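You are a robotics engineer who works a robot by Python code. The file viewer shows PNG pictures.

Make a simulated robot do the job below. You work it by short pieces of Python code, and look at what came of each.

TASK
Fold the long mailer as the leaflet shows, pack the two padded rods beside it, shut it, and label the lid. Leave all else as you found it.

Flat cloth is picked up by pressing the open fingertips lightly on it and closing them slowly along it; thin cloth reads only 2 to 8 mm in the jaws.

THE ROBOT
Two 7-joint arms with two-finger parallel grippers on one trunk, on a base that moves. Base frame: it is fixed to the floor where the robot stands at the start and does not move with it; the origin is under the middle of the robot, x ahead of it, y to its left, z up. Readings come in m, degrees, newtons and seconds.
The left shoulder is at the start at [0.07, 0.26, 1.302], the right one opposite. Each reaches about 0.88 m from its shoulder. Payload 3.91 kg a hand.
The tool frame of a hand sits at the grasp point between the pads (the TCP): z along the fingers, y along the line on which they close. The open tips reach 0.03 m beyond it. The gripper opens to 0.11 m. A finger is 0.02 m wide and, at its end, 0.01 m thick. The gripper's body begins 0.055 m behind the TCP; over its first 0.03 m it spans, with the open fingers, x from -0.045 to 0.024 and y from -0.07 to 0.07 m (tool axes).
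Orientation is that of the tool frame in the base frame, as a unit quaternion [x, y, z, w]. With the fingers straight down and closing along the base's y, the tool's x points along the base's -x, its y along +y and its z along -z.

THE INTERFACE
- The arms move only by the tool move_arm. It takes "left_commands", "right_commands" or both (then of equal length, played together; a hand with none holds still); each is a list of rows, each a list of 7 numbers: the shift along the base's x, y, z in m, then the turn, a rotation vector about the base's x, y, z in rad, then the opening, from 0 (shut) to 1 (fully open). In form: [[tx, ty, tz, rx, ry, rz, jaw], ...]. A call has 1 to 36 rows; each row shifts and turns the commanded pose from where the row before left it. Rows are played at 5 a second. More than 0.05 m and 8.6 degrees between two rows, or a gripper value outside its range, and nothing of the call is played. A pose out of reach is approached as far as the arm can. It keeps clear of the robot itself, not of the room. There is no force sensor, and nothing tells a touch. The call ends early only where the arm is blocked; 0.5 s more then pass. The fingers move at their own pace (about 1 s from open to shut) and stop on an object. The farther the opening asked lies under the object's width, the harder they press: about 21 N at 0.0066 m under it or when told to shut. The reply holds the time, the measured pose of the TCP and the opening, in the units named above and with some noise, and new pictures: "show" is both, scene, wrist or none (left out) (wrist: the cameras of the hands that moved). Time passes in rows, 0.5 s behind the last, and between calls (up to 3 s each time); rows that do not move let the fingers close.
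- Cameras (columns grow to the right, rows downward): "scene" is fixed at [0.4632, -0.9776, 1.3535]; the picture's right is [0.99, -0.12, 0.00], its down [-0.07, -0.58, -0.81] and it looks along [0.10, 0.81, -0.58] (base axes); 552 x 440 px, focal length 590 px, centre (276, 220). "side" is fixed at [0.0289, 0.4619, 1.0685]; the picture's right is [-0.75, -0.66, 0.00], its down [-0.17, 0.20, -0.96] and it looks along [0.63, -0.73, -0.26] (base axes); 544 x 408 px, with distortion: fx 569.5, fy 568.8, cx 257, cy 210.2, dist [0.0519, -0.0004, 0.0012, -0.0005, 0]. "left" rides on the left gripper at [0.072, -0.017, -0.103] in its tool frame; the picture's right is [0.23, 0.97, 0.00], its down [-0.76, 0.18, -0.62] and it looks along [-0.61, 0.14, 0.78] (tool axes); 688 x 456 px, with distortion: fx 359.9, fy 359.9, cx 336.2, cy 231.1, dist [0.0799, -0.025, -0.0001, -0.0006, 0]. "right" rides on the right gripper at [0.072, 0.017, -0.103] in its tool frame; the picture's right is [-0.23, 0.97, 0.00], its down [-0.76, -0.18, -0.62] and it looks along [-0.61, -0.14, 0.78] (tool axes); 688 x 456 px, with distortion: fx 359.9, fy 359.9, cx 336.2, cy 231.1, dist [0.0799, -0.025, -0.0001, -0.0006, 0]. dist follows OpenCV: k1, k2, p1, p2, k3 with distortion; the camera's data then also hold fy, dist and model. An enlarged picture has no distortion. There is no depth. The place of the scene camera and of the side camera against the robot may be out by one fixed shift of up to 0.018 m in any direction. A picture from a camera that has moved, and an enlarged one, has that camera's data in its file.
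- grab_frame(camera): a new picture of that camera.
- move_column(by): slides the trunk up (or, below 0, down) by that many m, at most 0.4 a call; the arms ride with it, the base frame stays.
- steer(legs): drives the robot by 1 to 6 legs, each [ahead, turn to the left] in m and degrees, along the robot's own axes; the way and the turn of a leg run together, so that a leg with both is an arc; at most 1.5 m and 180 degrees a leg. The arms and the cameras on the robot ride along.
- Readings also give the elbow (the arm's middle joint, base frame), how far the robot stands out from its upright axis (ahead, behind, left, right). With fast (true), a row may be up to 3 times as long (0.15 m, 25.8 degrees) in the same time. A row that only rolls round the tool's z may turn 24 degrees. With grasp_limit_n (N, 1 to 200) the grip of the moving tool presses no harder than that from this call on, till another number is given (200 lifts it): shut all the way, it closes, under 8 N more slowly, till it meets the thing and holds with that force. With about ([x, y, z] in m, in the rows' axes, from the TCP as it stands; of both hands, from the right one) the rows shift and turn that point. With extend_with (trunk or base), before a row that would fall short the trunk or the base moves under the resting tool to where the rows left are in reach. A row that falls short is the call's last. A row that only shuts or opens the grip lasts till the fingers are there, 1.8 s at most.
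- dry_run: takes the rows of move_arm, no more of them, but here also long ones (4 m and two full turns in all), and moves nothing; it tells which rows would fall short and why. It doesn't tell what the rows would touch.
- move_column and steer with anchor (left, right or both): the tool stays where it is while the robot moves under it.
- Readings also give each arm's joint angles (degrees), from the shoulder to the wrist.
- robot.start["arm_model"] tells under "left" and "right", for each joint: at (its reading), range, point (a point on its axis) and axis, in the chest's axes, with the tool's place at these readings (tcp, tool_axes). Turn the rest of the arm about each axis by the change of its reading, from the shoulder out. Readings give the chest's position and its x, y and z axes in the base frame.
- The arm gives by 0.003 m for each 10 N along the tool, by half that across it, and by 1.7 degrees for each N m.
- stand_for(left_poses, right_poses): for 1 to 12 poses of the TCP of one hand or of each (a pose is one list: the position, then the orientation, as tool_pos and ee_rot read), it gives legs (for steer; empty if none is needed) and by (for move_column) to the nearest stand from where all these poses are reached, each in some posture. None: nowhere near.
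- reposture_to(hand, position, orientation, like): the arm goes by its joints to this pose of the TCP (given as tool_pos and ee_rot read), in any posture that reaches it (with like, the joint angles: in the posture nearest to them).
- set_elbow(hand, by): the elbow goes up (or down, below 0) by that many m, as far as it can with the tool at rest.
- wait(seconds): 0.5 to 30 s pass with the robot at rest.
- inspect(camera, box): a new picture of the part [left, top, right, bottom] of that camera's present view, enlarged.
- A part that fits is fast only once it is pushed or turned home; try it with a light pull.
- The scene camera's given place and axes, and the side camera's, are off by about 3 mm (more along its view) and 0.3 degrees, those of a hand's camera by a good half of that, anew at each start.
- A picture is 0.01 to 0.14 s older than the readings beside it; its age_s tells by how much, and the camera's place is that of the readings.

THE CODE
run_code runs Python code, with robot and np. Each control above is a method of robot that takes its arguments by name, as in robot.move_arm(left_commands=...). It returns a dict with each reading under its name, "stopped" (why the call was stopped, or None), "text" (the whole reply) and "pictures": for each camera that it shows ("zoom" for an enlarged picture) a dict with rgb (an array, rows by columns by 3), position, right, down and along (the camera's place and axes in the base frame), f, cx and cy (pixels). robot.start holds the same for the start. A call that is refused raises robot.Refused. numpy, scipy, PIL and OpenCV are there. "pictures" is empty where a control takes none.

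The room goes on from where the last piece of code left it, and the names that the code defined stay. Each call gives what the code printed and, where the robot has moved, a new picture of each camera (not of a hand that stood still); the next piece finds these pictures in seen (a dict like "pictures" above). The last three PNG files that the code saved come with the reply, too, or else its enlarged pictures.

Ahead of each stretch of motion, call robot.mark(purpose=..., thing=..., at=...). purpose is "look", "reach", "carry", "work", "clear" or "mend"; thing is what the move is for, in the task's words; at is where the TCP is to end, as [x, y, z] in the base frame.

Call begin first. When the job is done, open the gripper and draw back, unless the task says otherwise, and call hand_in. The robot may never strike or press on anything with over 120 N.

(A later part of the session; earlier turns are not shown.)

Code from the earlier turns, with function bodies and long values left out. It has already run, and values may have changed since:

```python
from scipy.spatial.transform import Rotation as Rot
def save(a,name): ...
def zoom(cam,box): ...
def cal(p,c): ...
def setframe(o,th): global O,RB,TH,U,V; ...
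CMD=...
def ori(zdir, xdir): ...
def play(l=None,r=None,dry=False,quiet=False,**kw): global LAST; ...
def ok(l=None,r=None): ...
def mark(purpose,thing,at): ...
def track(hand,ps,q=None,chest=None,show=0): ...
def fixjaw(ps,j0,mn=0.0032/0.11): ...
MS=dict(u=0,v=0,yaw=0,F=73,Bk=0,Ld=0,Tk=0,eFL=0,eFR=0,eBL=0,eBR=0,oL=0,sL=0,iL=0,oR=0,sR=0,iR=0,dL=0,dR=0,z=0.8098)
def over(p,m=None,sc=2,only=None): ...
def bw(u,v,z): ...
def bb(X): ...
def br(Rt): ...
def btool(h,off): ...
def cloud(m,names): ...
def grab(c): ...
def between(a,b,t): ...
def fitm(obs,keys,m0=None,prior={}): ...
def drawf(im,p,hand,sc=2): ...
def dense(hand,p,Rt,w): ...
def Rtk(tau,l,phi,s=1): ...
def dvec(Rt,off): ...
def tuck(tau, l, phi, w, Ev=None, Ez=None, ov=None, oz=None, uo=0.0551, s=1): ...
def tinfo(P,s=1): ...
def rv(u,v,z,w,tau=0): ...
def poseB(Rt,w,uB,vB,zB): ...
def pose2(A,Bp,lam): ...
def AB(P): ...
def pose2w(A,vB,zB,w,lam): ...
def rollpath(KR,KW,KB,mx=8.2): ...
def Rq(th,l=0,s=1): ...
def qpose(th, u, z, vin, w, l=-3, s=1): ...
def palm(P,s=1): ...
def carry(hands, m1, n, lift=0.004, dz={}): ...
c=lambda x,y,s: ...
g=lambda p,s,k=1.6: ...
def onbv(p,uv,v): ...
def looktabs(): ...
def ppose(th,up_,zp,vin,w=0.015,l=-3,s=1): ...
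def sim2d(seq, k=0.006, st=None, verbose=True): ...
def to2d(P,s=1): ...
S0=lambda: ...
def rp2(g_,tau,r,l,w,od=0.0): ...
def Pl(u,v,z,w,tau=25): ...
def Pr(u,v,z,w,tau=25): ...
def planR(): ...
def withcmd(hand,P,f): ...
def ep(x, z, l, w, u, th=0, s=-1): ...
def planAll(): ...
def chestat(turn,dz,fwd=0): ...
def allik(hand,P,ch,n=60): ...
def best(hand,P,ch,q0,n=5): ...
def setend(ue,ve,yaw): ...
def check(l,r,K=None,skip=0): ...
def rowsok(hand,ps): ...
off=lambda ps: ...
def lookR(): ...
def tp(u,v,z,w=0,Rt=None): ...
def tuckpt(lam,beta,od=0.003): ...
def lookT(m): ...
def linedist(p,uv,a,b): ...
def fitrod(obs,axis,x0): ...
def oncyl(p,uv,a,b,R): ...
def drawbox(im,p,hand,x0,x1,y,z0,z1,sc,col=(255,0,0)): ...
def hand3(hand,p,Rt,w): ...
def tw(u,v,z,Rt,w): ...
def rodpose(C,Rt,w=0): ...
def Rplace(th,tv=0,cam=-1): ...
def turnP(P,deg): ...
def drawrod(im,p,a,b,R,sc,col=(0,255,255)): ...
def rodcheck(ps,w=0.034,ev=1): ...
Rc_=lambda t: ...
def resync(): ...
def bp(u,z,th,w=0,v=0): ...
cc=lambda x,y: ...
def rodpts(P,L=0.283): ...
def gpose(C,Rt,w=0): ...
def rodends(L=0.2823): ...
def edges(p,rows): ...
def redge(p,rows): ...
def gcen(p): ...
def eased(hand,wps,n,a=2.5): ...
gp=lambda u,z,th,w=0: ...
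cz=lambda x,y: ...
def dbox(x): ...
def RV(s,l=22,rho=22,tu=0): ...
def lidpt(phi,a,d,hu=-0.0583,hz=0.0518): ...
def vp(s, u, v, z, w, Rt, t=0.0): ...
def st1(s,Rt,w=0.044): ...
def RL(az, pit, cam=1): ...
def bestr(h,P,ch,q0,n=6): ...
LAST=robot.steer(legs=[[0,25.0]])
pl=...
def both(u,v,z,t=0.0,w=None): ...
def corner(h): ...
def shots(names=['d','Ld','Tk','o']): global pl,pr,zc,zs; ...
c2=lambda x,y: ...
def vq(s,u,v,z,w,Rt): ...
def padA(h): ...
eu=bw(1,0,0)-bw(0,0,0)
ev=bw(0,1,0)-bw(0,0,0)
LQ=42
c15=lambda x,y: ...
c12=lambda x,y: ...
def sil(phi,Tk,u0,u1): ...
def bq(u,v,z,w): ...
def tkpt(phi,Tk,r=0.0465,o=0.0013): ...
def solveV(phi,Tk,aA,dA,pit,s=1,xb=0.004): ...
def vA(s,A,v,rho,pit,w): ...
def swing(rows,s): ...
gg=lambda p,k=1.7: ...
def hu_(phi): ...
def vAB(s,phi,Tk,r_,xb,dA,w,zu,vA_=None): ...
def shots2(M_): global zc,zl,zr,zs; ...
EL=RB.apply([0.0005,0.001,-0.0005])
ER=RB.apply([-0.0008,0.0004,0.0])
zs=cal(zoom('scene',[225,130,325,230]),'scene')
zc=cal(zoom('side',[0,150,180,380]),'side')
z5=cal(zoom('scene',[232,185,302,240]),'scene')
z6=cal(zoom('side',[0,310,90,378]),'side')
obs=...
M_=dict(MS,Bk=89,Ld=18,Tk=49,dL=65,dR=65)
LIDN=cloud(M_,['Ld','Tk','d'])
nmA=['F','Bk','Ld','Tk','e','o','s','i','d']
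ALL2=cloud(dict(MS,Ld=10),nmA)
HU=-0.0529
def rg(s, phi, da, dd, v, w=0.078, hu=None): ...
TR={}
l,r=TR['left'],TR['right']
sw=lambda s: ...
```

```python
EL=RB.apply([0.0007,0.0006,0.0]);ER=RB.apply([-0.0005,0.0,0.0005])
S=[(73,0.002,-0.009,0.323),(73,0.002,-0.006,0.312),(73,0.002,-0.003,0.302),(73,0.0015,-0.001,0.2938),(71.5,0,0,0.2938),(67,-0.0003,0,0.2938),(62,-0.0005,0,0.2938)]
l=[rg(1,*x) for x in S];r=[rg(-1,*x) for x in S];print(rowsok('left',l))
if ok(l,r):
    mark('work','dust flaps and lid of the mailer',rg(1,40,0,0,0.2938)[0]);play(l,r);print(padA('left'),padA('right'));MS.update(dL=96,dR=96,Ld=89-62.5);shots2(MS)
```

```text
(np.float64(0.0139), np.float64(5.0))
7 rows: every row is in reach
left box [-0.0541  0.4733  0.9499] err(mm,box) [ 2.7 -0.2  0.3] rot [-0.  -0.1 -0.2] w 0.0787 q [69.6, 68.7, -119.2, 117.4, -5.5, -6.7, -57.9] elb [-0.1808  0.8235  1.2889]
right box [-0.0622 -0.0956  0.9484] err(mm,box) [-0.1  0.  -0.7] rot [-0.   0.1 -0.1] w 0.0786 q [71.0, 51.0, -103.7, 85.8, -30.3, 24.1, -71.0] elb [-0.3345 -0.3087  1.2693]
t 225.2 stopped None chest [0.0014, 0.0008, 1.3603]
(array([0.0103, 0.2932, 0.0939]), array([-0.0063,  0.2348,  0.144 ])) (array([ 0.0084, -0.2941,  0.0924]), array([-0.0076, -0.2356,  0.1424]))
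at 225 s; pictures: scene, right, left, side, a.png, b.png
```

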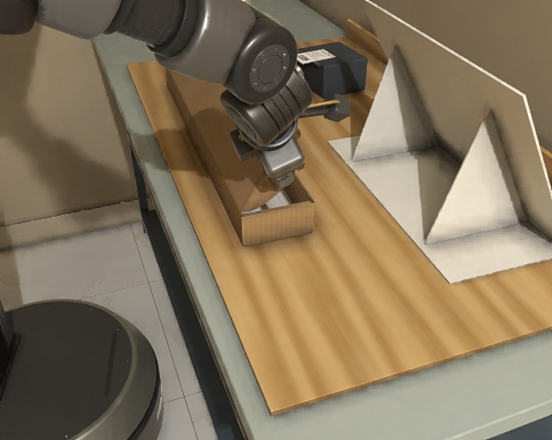

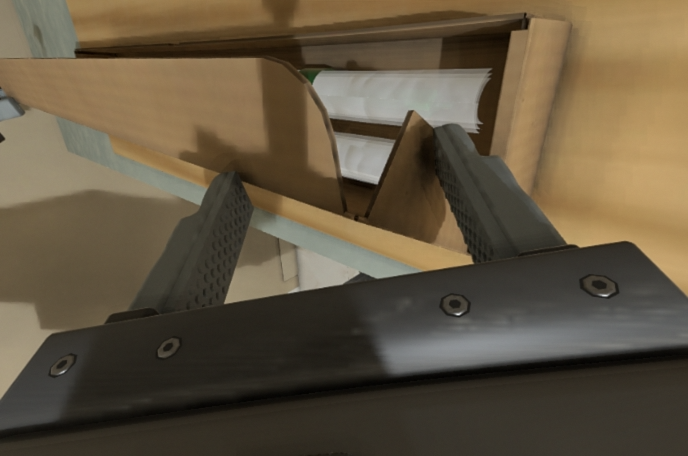

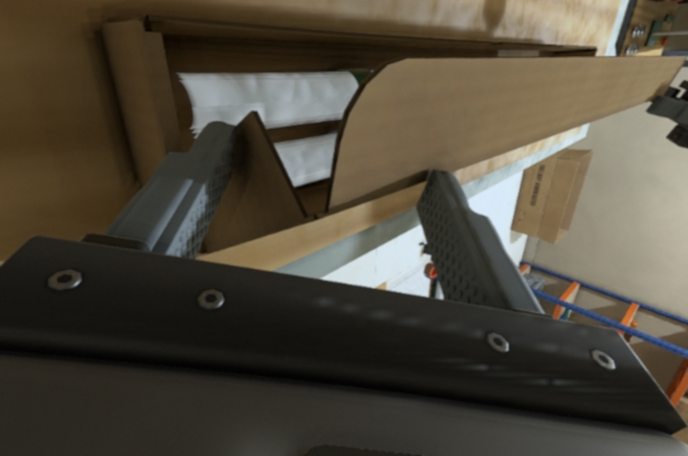

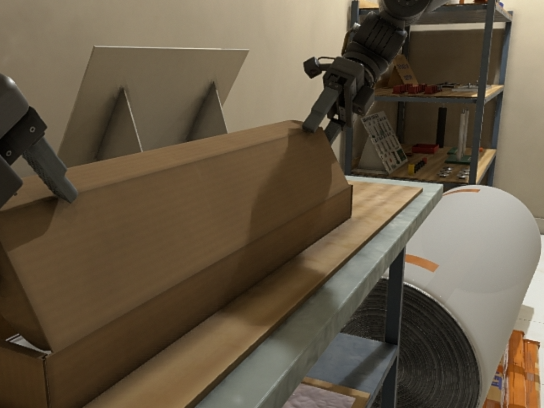

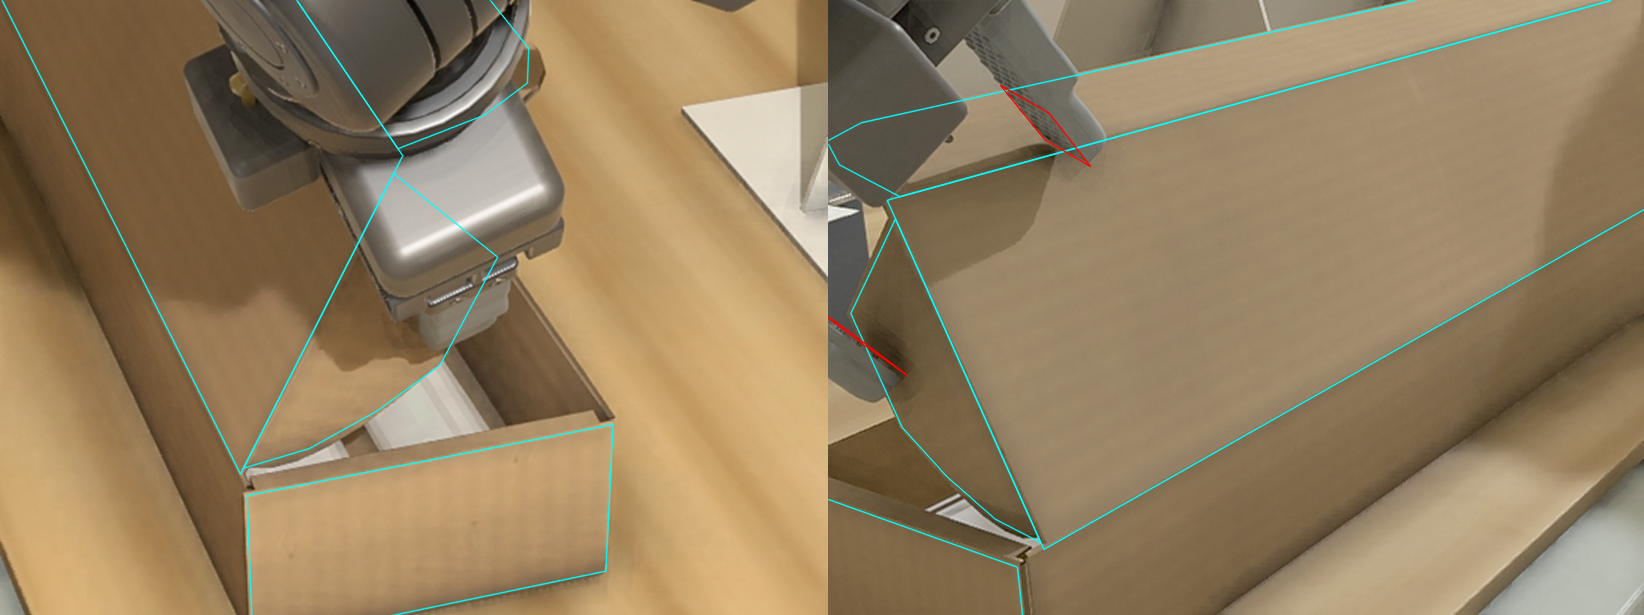

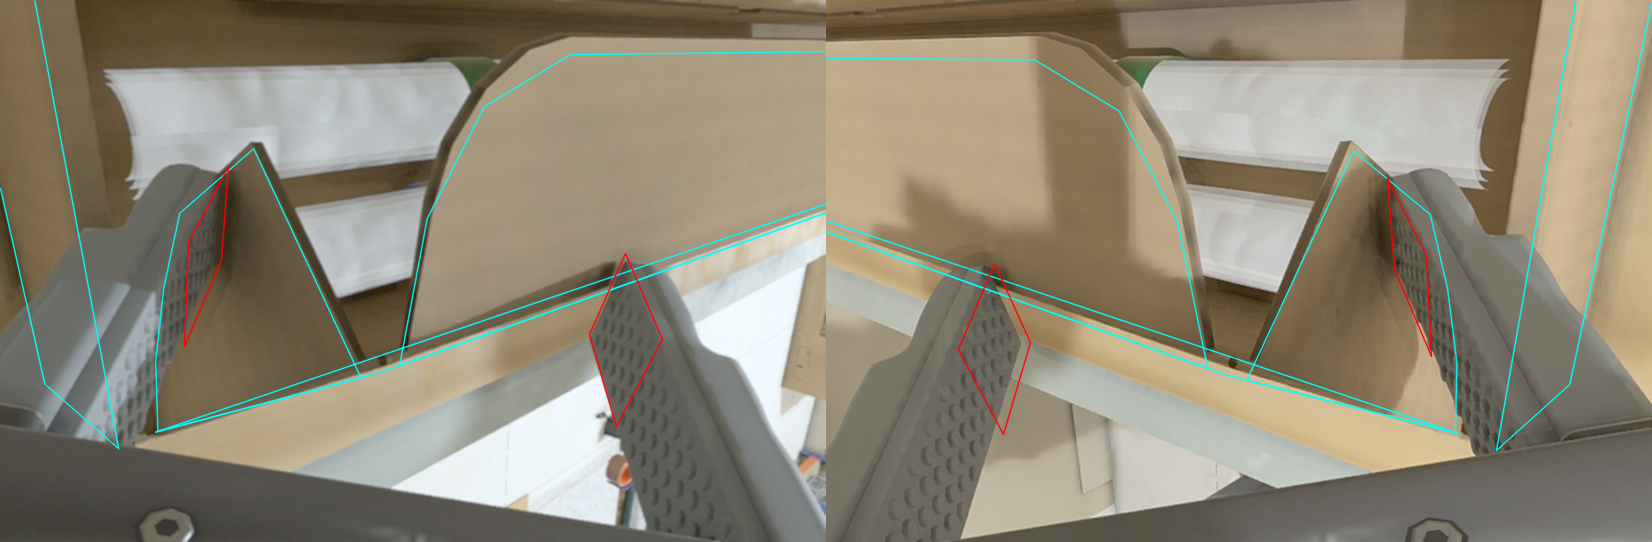

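```python
S=[(57,-0.0005,0,0.2938),(52,-0.0005,0,0.2938)]
l=[rg(1,*x) for x in S];r=[rg(-1,*x) for x in S]
play(l,r);print(padA('left'),padA('right'));MS.update(Ld=89-52);shots2(MS)
```

```text
left box [-0.0401  0.4742  0.9398] err(mm,box) [ 2.2  0.8 -0.4] rot [-0.  -0.  -0.2] w 0.0788 q [72.4, 65.1, -118.2, 110.4, -13.7, 3.0, -47.9] elb [-0.1565  0.8078  1.2899]
right box [-0.0472 -0.0968  0.9398] err(mm,box) [ 0.4 -1.1  0.1] rot [-0.1  0.4 -0.1] w 0.078 q [73.5, 43.9, -105.9, 75.2, -38.4, 32.1, -67.5] elb [-0.2934 -0.2861  1.2682]
t 226.0 stopped None chest [0.0002, -0.0007, 1.3595]
(array([0.016 , 0.2942, 0.0818]), array([0.0084, 0.2357, 0.134 ])) (array([ 0.0149, -0.295 ,  0.0821]), array([ 0.0082, -0.2369,  0.1337]))
at 226 s; pictures: scene, right, left, side, a.png, b.png
```

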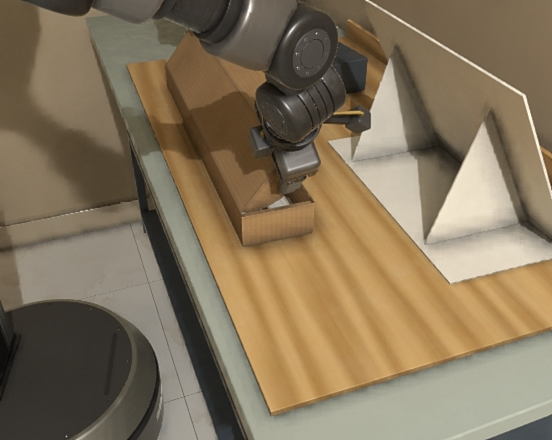

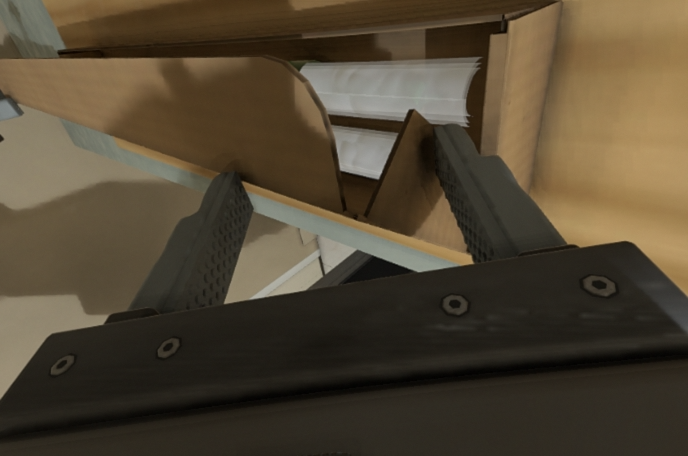

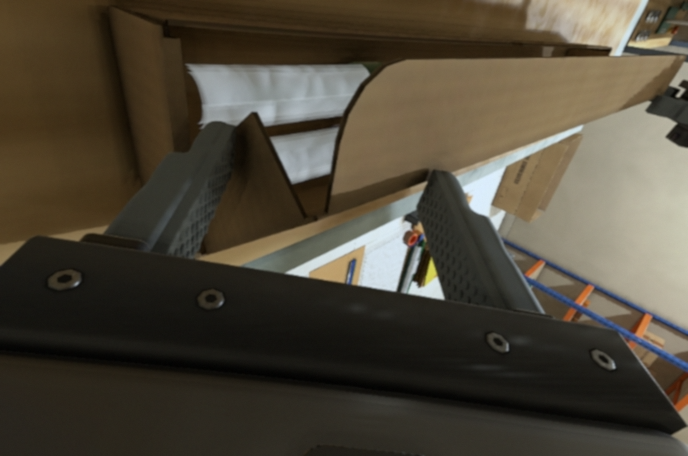

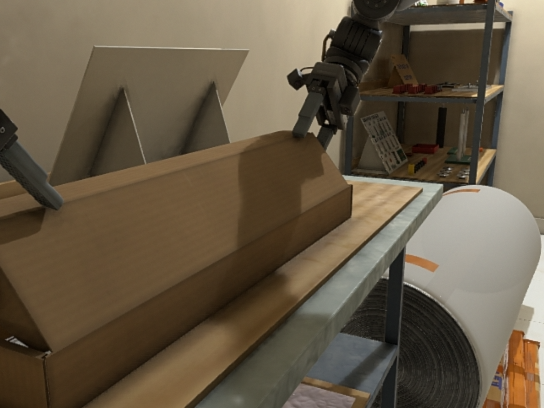

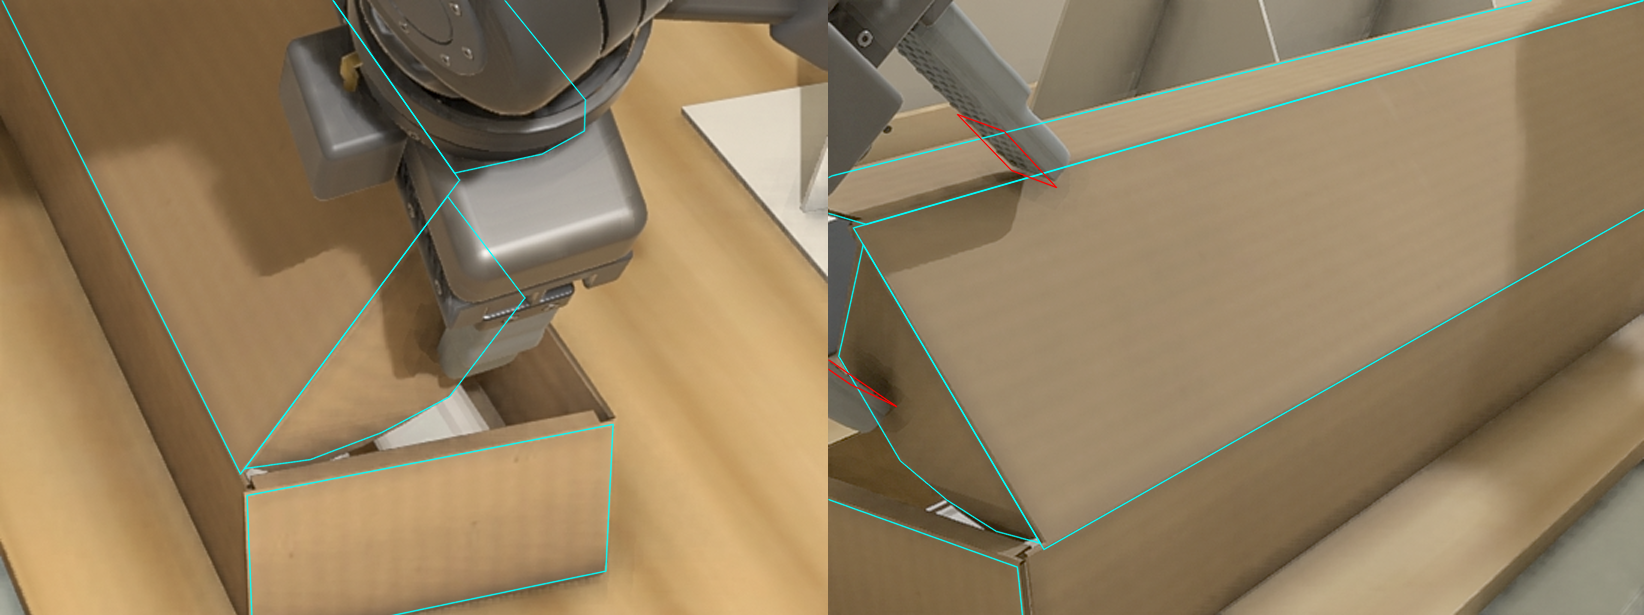

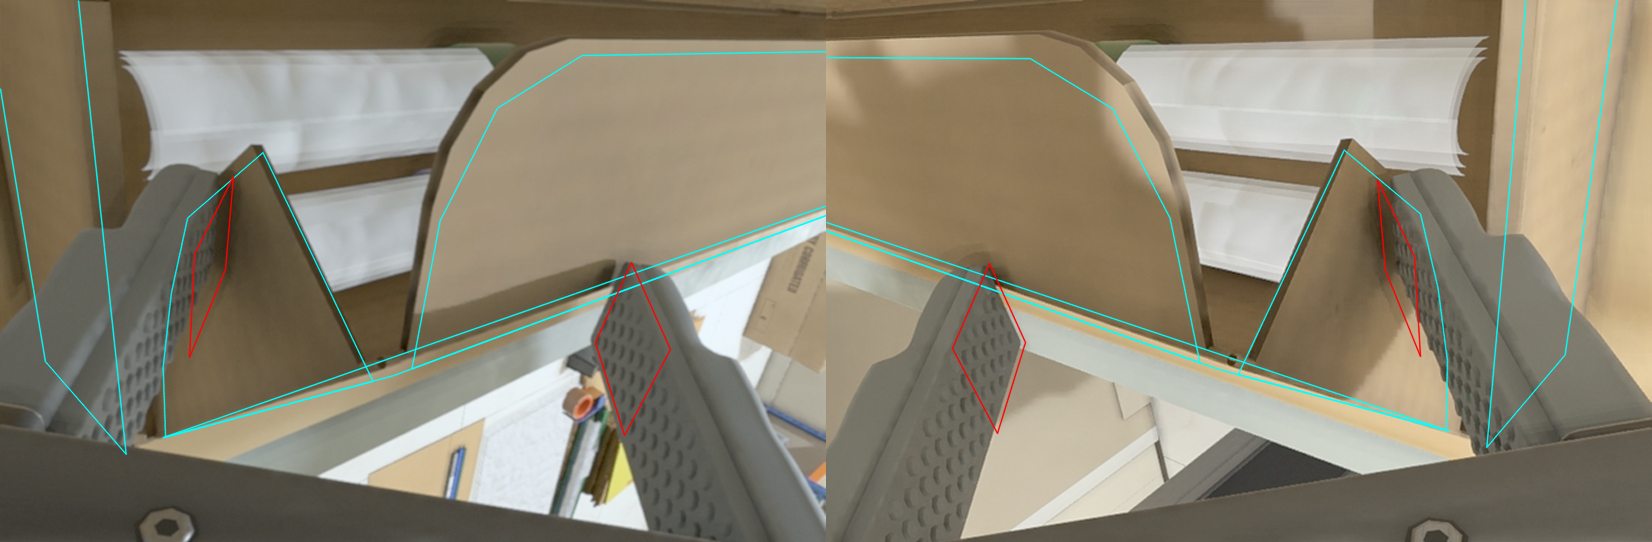

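```python
S=[(47,-0.0005,0,0.2938),(42.5,-0.0005,0,0.2938),(39,-0.0005,0,0.2938)]
l=[rg(1,*x) for x in S];r=[rg(-1,*x) for x in S]
play(l,r);print(padA('left'),padA('right'));MS.update(Ld=89-39,Tk=47);shots2(MS)
```

```text
left box [-0.0252  0.4744  0.9244] err(mm,box) [ 0.9  1.2 -0.2] rot [ 0.  -0.2 -0.1] w 0.0787 q [73.3, 59.6, -117.4, 99.7, -20.8, 16.5, -38.8] elb [-0.1359  0.7816  1.2811]
right box [-0.0324 -0.0965  0.9252] err(mm,box) [-0.9 -0.6  1.1] rot [-0.   0.2  0.1] w 0.078 q [75.3, 32.0, -113.2, 55.9, -46.9, 47.4, -66.8] elb [-0.2374 -0.229   1.2627]
t 227.1 stopped None chest [-0.0003, 0.0012, 1.359]
(array([0.0199, 0.2947, 0.0661]), array([0.0243, 0.2362, 0.1186])) (array([ 0.019 , -0.2944,  0.0672]), array([ 0.0237, -0.2364,  0.1191]))
at 227 s; pictures: scene, right, left, side, a.png, b.png
```

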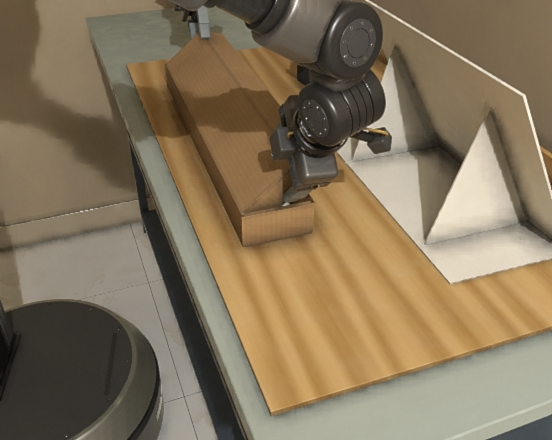

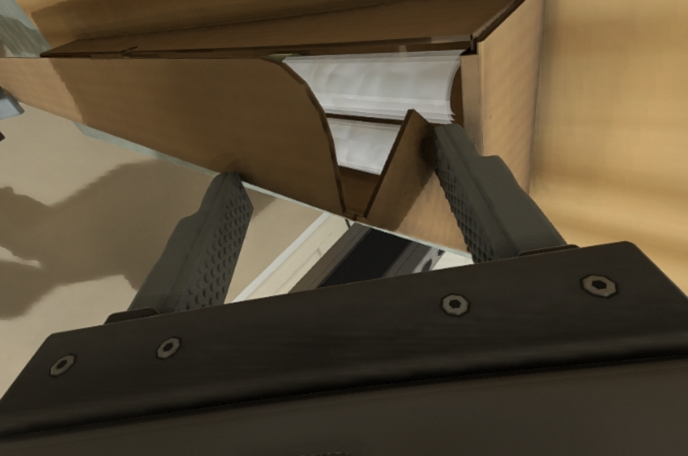

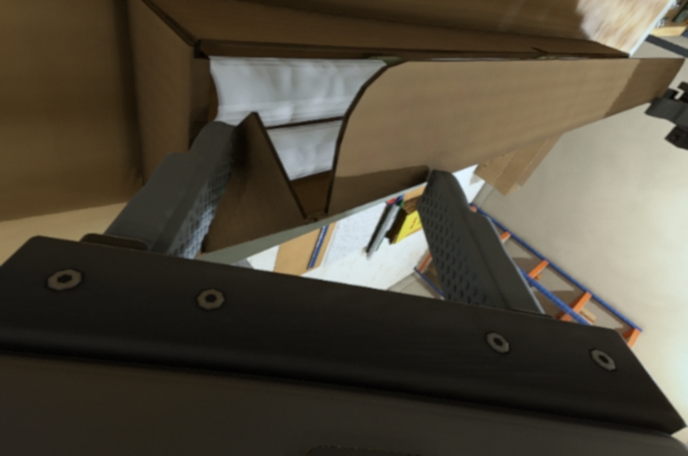

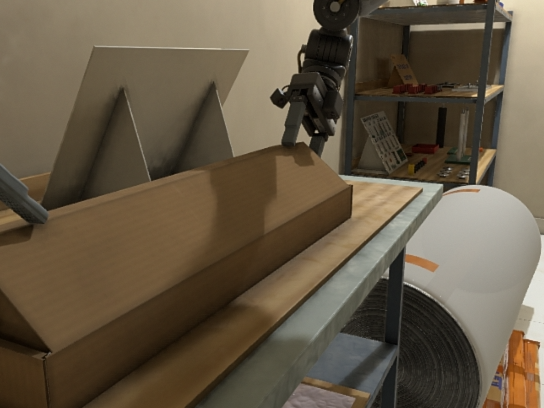

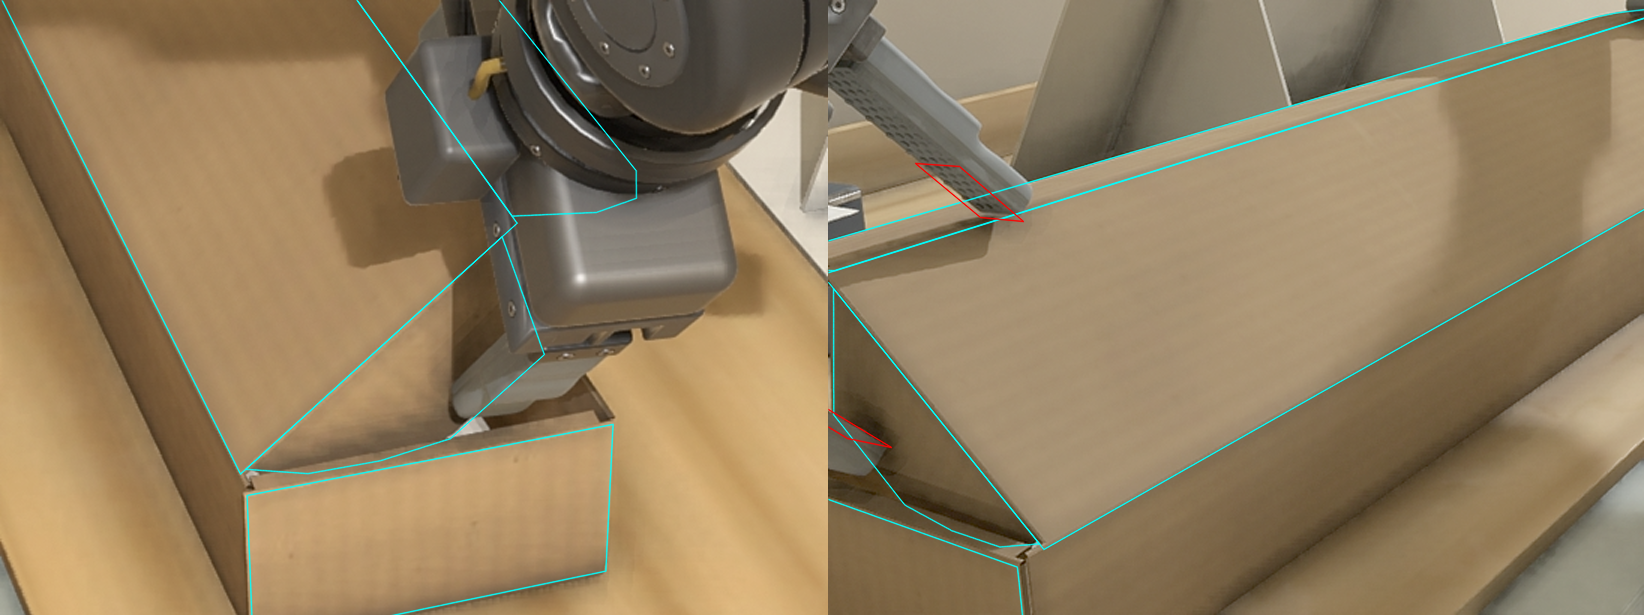

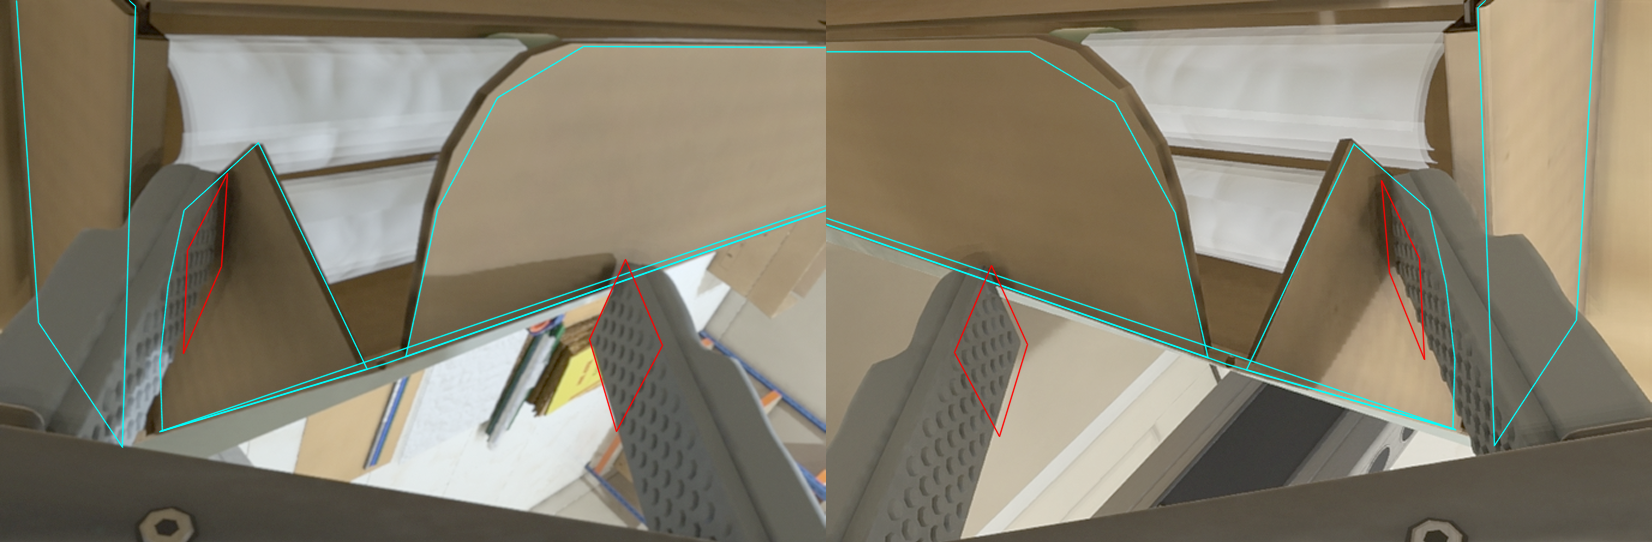

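```python
ALL=cloud(MS,nmA);GAM=45;WB=0.060;VBK=0.01
RBK=br(ori([np.sin(np.radians(GAM)),0,-np.cos(np.radians(GAM))],[0,-1,0]))
def bk(u,z,v=VBK,Rt=None,w=WB): Rt=Rt or RBK;return (bw(u,v,0.8098+z)-Rt.apply([0,w/2,0.03])-ER,Rt,w/0.11)
def zback(phi,uA=-0.0565): uB=uA+WB*np.cos(np.radians(GAM));p=np.radians(phi);return 0.052+(uB-HU)*np.tan(p)+0.0013/np.cos(p)-WB*np.sin(np.radians(GAM))
print([round(zback(x),4) for x in(39,30,20,10,0)])
p,R,j=CMD['right']
r=eased('right',[(p-R.apply([0,0,0.028]),R,j),bk(-0.03,0.128,-0.295,between(R,RBK,0.4),0.07),bk(-0.075,0.105,-0.13,between(R,RBK,0.85),WB),bk(-0.073,0.066,-0.005),bk(-0.0575,zback(39)+0.003)],15,1.5)
r=fixjaw(r,j);r=[(a,b,WB/0.11 if i>7 else c_) for i,(a,b,c_) in enumerate(r)];print([round(x[2]*110,1) for x in r]);check(None,r);print(rowsok('right',r));print(track('right',r+[bk(-0.0565,zback(0))],show=3)[:3]);ok(None,r)
```

```text
[np.float64(0.0427), np.float64(0.0335), np.float64(0.0251), np.float64(0.0177), np.float64(0.0109)]
[78.0, 78.0, 78.0, 73.0, 73.0, 69.3, 69.3, 65.2, 60.0, 60.0, 60.0, 60.0, 60.0, 60.0, 60.0]
1 L [0.021 0.264 0.093] box 0.000 stand 0.37 | R [ 0.024 -0.277  0.104] box 0.011 stand 0.11 | hands 0.475
2 L [0.021 0.264 0.093] box 0.000 stand 0.37 | R [ 0.024 -0.283  0.123] box 0.014 stand 0.11 | hands 0.481
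3 L [0.021 0.264 0.093] box 0.000 stand 0.37 | R [ 0.018 -0.281  0.135] box 0.013 stand 0.13 | hands 0.479
4 L [0.021 0.264 0.093] box 0.000 stand 0.37 | R [ 0.007 -0.279  0.145] box 0.019 stand 0.16 | hands 0.479
5 L [0.021 0.264 0.093] box 0.000 stand 0.37 | R [-0.006 -0.276  0.15 ] box 0.031 stand 0.19 | hands 0.478
6 L [0.021 0.264 0.093] box 0.000 stand 0.37 | R [-0.017 -0.273  0.151] box 0.040 stand 0.22 | hands 0.478
7 L [0.021 0.264 0.093] box 0.000 stand 0.37 | R [-0.028 -0.255  0.148] box 0.047 stand 0.24 | hands 0.462
8 L [0.021 0.264 0.093] box 0.000 stand 0.37 | R [-0.038 -0.223  0.143] box 0.052 stand 0.25 | hands 0.434
9 L [0.021 0.264 0.093] box 0.000 stand 0.37 | R [-0.046 -0.184  0.137] box 0.054 stand 0.25 | hands 0.399
10 L [0.021 0.264 0.093] box 0.000 stand 0.37 | R [-0.052 -0.145  0.13 ] box 0.053 stand 0.25 | hands 0.363
11 L [0.021 0.264 0.093] box 0.000 stand 0.37 | R [-0.055 -0.109  0.122] box 0.050 stand 0.26 | hands 0.329
12 L [0.021 0.264 0.093] box 0.000 stand 0.37 | R [-0.056 -0.066  0.112] box 0.043 stand 0.26 | hands 0.288
13 L [0.021 0.264 0.093] box 0.000 stand 0.37 | R [-0.054 -0.026  0.098] box 0.033 stand 0.27 | hands 0.248
14 L [0.021 0.264 0.093] box 0.000 stand 0.37 | R [-0.045  0.004  0.077] box 0.014 stand 0.27 | hands 0.212
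15 L [0.021 0.264 0.093] box 0.000 stand 0.37 | R [-0.036  0.01   0.066] box 0.003 stand 0.26 | hands 0.201
(np.float64(0.0461), np.float64(8.5))
1 [  77.   33. -114.   55.  -48.   49.  -68.] 0.0 elb [-0.24 -0.23  1.27] stand 0.11
4 [ 70.  52. -94.  86. -43.  22. -43.] 0.0001 elb [-0.34 -0.31  1.27] stand 0.159
7 [ 60.  61. -88. 111. -29.  -9. -21.] 0.0 elb [-0.41 -0.33  1.26] stand 0.235
10 [ 47.  47. -90. 127. -15. -58.  -7.] 0.0 elb [-0.37 -0.28  1.17] stand 0.251
13 [  62.   11. -135.  116.   57.  -88.  -24.] 0.0 elb [-0.21 -0.1   1.16] stand 0.265
16 [  43.   10. -116.   98.   51.  -78.  -34.] 0.0 elb [-0.28 -0.08  1.07] stand 0.248
(np.float64(7.536480249670501e-05), np.float64(12.087537873488941), np.float64(49.24531974929897))
15 rows: every row is in reach
at 227 s; pictures: scene, side
```

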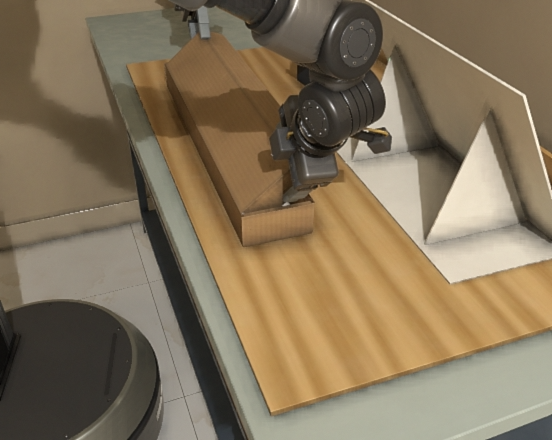

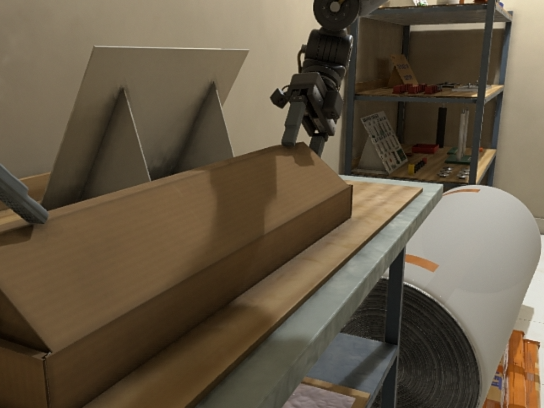

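```python
def setbk(psi,w,v):
    global RBK,WB,VBK,PSI
    PSI=psi;WB=w;VBK=v;RBK=Rot.from_rotvec([0,0,np.radians(psi)])*br(ori([np.sin(np.radians(GAM)),0,-np.cos(np.radians(GAM))],[0,-1,0]))
def bk(u,z,v=None,Rt=None,w=None):
    Rt=Rt or RBK;w=w or WB;v=VBK if v is None else v;return (bw(u,v,0.8098+z)-Rt.apply([0.009,w/2,0.03])-ER,Rt,w/0.11)
def zback(phi,uA=-0.0565): uB=uA+WB*np.cos(np.radians(GAM))*np.cos(np.radians(PSI));p=np.radians(phi);return 0.052+(uB-HU)*np.tan(p)+0.0013/np.cos(p)-WB*np.sin(np.radians(GAM))
def mkpath():
    r=eased('right',[(p-R.apply([0,0,0.028]),R,j),bk(-0.025,0.125,-0.29,between(R,RBK,0.4),0.07),bk(-0.07,0.10,-0.14,between(R,RBK,0.85),WB),bk(-0.071,0.064,VBK-0.018),bk(-0.0575,zback(39)+0.003)],14,1.5)
    return [(a,b,WB/0.11 if i>4 else j) for i,(a,b,c_) in enumerate(r)]
for psi,w,v in((20,0.06,-0.02),(30,0.06,-0.01),(30,0.06,-0.04),(40,0.06,0.0)):
    setbk(psi,w,v);r=mkpath();E,M,D,Q=track('right',r+[bk(-0.0565,zback(20)),bk(-0.0565,zback(0))]);print(psi,v,round(E,4),round(M),round(D),np.round(Q[-3]),np.round(Q[-1]),rowsok('right',r),[round(zback(x),4) for x in(39,0)])
```

```text
20 -0.02 0.0001 20 15 [ 37.  24. -95. 111.  15. -64. -35.] [ 36.  23. -97. 105.  18. -59. -36.] (np.float64(0.0438), np.float64(7.4)) [np.float64(0.0406), np.float64(0.0109)]
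30 -0.01 0.0001 22 14 [ 40.  26. -94. 110.   0. -56. -29.] [ 38.  25. -96. 105.   5. -52. -32.] (np.float64(0.0447), np.float64(7.2)) [np.float64(0.0381), np.float64(0.0109)]
30 -0.04 0.0001 22 13 [ 40.  30. -93. 112.  -1. -53. -28.] [ 38.  29. -94. 106.   4. -49. -32.] (np.float64(0.041), np.float64(6.8)) [np.float64(0.0381), np.float64(0.0109)]
40 0.0 0.0001 24 15 [ 43.  26. -94. 108.  -9. -47. -27.] [ 41.  26. -96. 104.  -4. -44. -31.] (np.float64(0.0433), np.float64(7.1)) [np.float64(0.0346), np.float64(0.0109)]
at 227 s; pictures: none, as the robot has not moved
```

```python
setbk(25,0.06,-0.01);r=mkpath();r[-1]=bk(-0.057,zback(39)+0.0015)
cl=[round(ALL.query(hand3('right',P[0]+ER,P[1],P[2]*0.11))[0].min(),3) for P in r];cl2=[round(ALL.query(hand3('right',P[0]+ER,P[1],0.078))[0].min(),3) for P in r[:9]];print(cl,cl2)
if min(cl[:-1])>0.007 and ok(None,r):
    mark('reach','lid of the mailer: hold it and back the box',r[-1][0]);play(None,r)
    print('A',np.round(btool('right',[0.009,WB/2,0.03])-[0,0,0.8098],4),'B',np.round(btool('right',[0.009,-WB/2,0.03])-[0,0,0.8098],4),zback(39))
    pr=grab('right');zc=cal(zoom('side',[60,130,340,340]),'side');nm=['Ld','Tk','Bk','oR','oL']
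    save(np.hstack([drawf(over(gg(pr),MS,1.3,nm),pr,'right',1.3)[:590],drawf(over(gg(zc),MS,1.5,nm),zc,'right',1.5)[:590]]),'a.png')
    zs=cal(zoom('scene',[215,140,335,250]),'scene');save(over(gg(zs,1.2),MS,1.5,nm+['dR']),'b.png')
```

```text
[np.float64(0.01), np.float64(0.014), np.float64(0.011), np.float64(0.021), np.float64(0.035), np.float64(0.045), np.float64(0.049), np.float64(0.05), np.float64(0.048), np.float64(0.043), np.float64(0.037), np.float64(0.028), np.float64(0.011), np.float64(0.002)] [np.float64(0.01), np.float64(0.014), np.float64(0.011), np.float64(0.021), np.float64(0.035), np.float64(0.043), np.float64(0.047), np.float64(0.048), np.float64(0.046)]
14 rows: every row is in reach
left box [-0.0256  0.4751  0.9248] err(mm,box) [0.6 1.9 0.2] rot [ 0.  -0.4  0.1] w 0.0788 q [73.2, 59.6, -117.4, 99.7, -20.7, 16.4, -39.0] elb [-0.1337  0.7838  1.2833]
right box [-0.1137  0.1896  0.8925] err(mm,box) [-0.9  1.5 -0.2] rot [-0.   0.1 -0. ] w 0.06 q [39.6, 24.1, -95.9, 109.9, 7.2, -60.5, -30.1] elb [-0.3198 -0.1582  1.0826]
t 230.3 stopped None chest [-0.0004, -0.0001, 1.3605]
A [-0.0575 -0.0085  0.0403] B [-0.019   0.0094  0.0826] 0.03946847399056005
at 230 s; pictures: scene, right, side, a.png, b.png
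```

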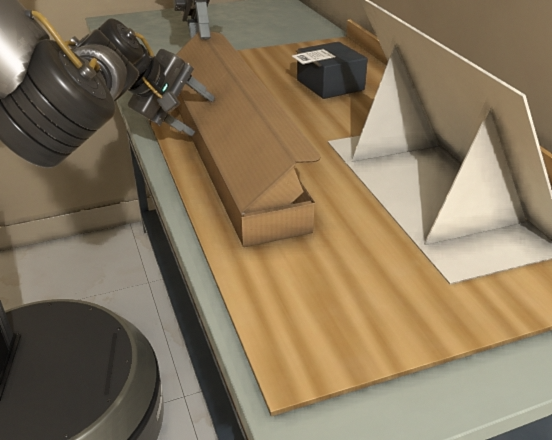

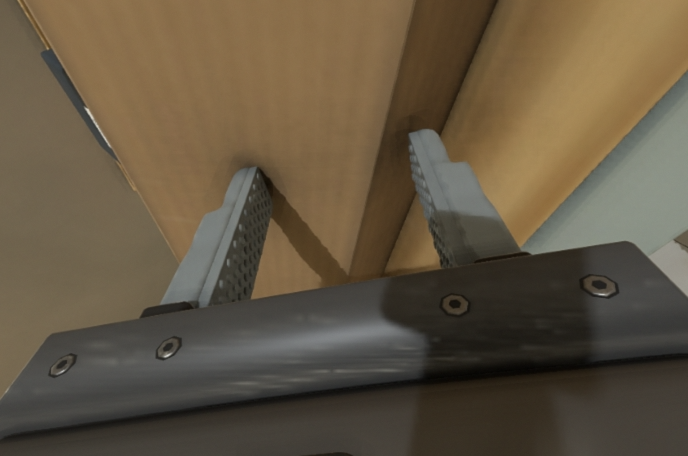

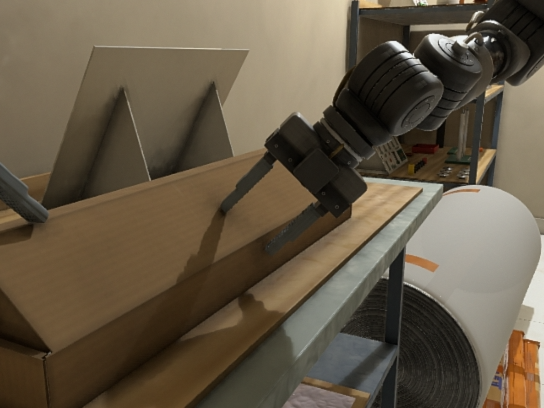

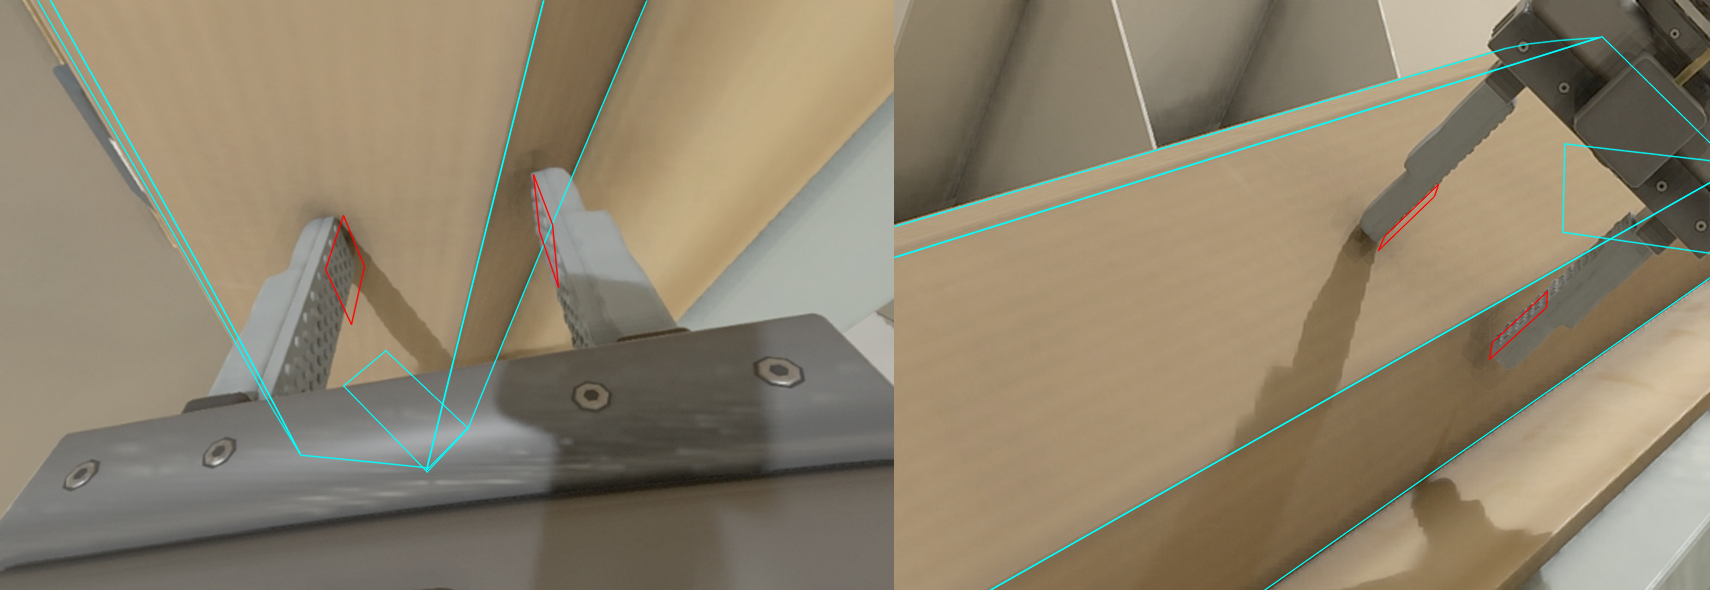

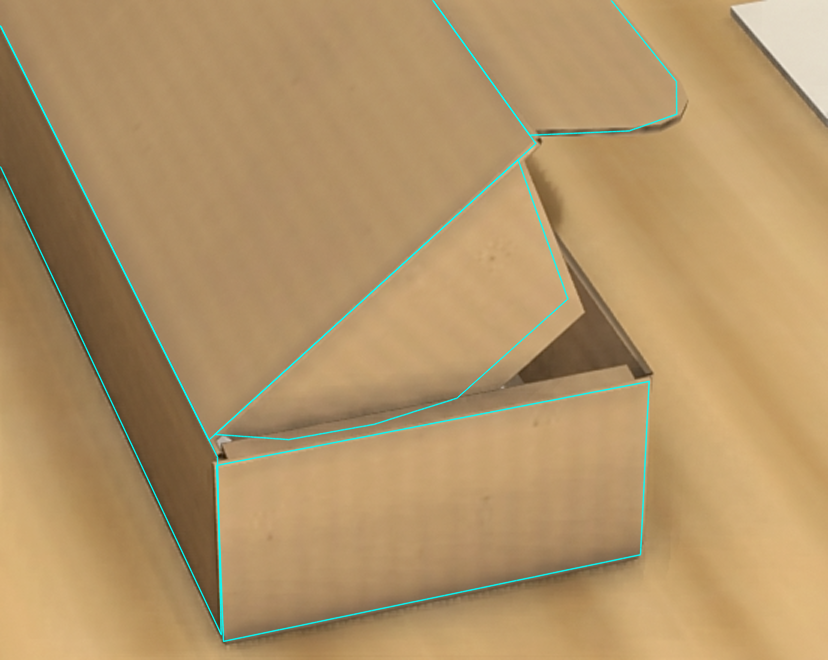

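```python
ER=RB.apply([-0.0007,0.001,0.0]);RPU=br(ori([0,0,-1],[1,0,0]))
def tkp(phi,Tk,r_=0.031): t=np.radians(Tk);return lidpt(phi,0.1035+r_*np.cos(t)+0.0013*np.sin(t),r_*np.sin(t)-0.0013*np.cos(t),HU,0.052)
def pu(u,z,v=0.005,Rt=None,w=0.078): Rt=Rt or RPU;return (bw(u,v,0.8098+z)-Rt.apply([-0.009,0,0.03])-EL,Rt,w/0.11)
p,R,j=CMD['left'];u0,z0_=tkp(39,47)
l=eased('left',[(p-R.apply([0,0,0.028]),R,j),pu(0.03,0.158,0.25,between(R,RPU,0.35)),pu(0.052,0.148,0.10,between(R,RPU,0.9)),pu(u0,z0_+0.006)],11,1.5)
r=[bk(-0.0562,zback(38.5,-0.0562))]*len(l)
PU=[(38.5,58),(38.5,72),(37.5,85),(34.5,96),(30,104)]
l2=[pu(*tkp(*x)) for x in PU];r2=[bk(-0.0562,zback(x[0],-0.0562)) for x in PU]
check(l+l2,r+r2);print(rowsok('left',l+l2));print(track('left',l+l2+[pu(*tkp(21,103))],show=4)[:3]);ok(l+l2,r+r2)
```

```text
1 L [0.022 0.276 0.102] box 0.010 stand 0.37 | R [-0.04   0.006  0.06 ] box 0.000 stand 0.26 | hands 0.224
2 L [0.025 0.279 0.13 ] box 0.013 stand 0.36 | R [-0.04   0.006  0.06 ] box 0.000 stand 0.26 | hands 0.231
3 L [0.035 0.258 0.155] box 0.015 stand 0.33 | R [-0.04   0.006  0.06 ] box 0.000 stand 0.26 | hands 0.217
4 L [0.042 0.234 0.157] box 0.022 stand 0.30 | R [-0.04   0.006  0.06 ] box 0.000 stand 0.26 | hands 0.194
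5 L [0.048 0.201 0.155] box 0.024 stand 0.27 | R [-0.04   0.006  0.06 ] box 0.000 stand 0.26 | hands 0.165
6 L [0.053 0.162 0.152] box 0.027 stand 0.23 | R [-0.04   0.006  0.06 ] box 0.000 stand 0.26 | hands 0.133
7 L [0.058 0.124 0.15 ] box 0.029 stand 0.19 | R [-0.04   0.006  0.06 ] box 0.000 stand 0.26 | hands 0.108
8 L [0.061 0.088 0.147] box 0.029 stand 0.16 | R [-0.04   0.006  0.06 ] box 0.000 stand 0.26 | hands 0.092
9 L [0.064 0.052 0.138] box 0.022 stand 0.13 | R [-0.04   0.006  0.06 ] box 0.000 stand 0.26 | hands 0.082
10 L [0.066 0.016 0.125] box 0.011 stand 0.09 | R [-0.04   0.006  0.06 ] box 0.000 stand 0.26 | hands 0.083
11 L [0.067 0.004 0.12 ] box 0.007 stand 0.08 | R [-0.04   0.006  0.06 ] box 0.000 stand 0.26 | hands 0.084
12 L [0.066 0.004 0.107] box 0.000 stand 0.09 | R [-0.04   0.006  0.06 ] box 0.000 stand 0.26 | hands 0.079
13 L [0.063 0.004 0.1  ] box 0.001 stand 0.09 | R [-0.04   0.006  0.06 ] box 0.000 stand 0.26 | hands 0.073
14 L [0.059 0.004 0.093] box 0.000 stand 0.09 | R [-0.04   0.006  0.059] box 0.000 stand 0.26 | hands 0.068
15 L [0.057 0.004 0.084] box 0.000 stand 0.10 | R [-0.04   0.006  0.057] box 0.000 stand 0.26 | hands 0.063
16 L [0.055 0.004 0.074] box 0.000 stand 0.10 | R [-0.04   0.006  0.053] box 0.000 stand 0.26 | hands 0.061
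(np.float64(0.0417), np.float64(7.5))
1 [  75.   61. -118.  100.  -22.   18.  -39.] 0.0 elb [-0.14  0.79  1.29] stand 0.369
5 [  90.   43. -116.  108.  -47.   -1.  -15.] 0.0 elb [-0.06  0.69  1.35] stand 0.259
9 [  90.    7. -117.   85.  -61.    3.    0.] 0.0 elb [-0.02  0.46  1.35] stand 0.127
13 [  86.   -3. -119.   71.  -61.    5.   -2.] 0.0001 elb [-0.04  0.39  1.32] stand 0.094
17 [  81.   -4. -122.   66.  -58.    4.   -4.] 0.0 elb [-0.05  0.39  1.29] stand 0.109
(np.float64(8.590074755209007e-05), np.float64(18.774093723621494), np.float64(9.828550573369323))
16 rows: every row is in reach
at 230 s; pictures: scene, side
```

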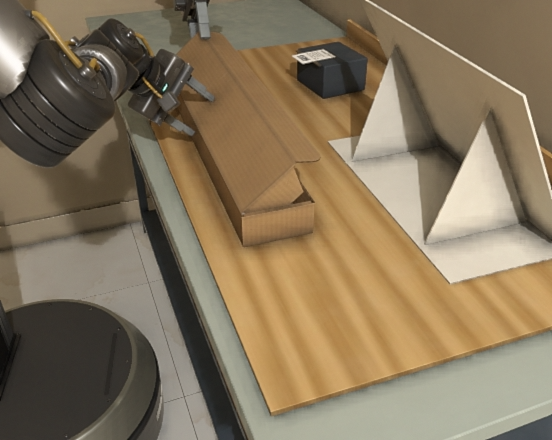

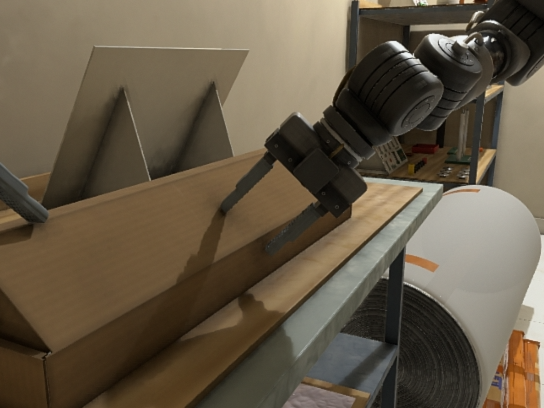

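```python
mark('reach','tuck flap of the mailer',l[-1][0]);play([tuple(CMD['left'])]+l,r[:1]+r)
def shots3(M_=None):
    global pl,zs,zc
    M_=M_ or MS;pl=grab('left');nm=['Ld','Tk','Bk','F','oR','oL'];zs=cal(zoom('scene',[225,150,335,250]),'scene');zc=cal(zoom('side',[0,170,330,400]),'side')
    save(np.hstack([drawf(over(gg(pl),M_,1.3,nm),pl,'left',1.3)[:590],over(gg(zc),M_,1.5,nm)[:590]]),'a.png');save(over(gg(zs,1.2),M_,2,nm),'b.png')
    print('L corner',np.round(btool('left',[-0.009,0,0.03])-[0,0,0.8098],4),'R A',np.round(btool('right',[0.009,WB/2,0.03])-[0,0,0.8098],4),'B',np.round(btool('right',[0.009,-WB/2,0.03])-[0,0,0.8098],4))
MS.update(dL=88,dR=88);shots3()
```

```text
left box [0.0159 0.193  0.9599] err(mm,box) [ 1.7  0.1 -0. ] rot [-0.1  0.   0.1] w 0.0779 q [87.7, -2.1, -118.3, 71.8, -62.2, 6.5, -1.9] elb [-0.0387  0.399   1.3307]
right box [-0.1119  0.1868  0.8937] err(mm,box) [-0.1 -0.2  2.3] rot [-0.1 -0.2 -0.1] w 0.0602 q [39.7, 24.4, -96.0, 109.9, 7.5, -60.2, -30.3] elb [-0.3171 -0.1618  1.0824]
t 233.6 stopped None chest [-0.0003, 0.0003, 1.3596]
L corner [0.0594 0.0045 0.1201] R A [-0.0554 -0.0113  0.0415] B [-0.0171  0.0067  0.084 ]
at 234 s; pictures: scene, left, side, a.png, b.png
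```

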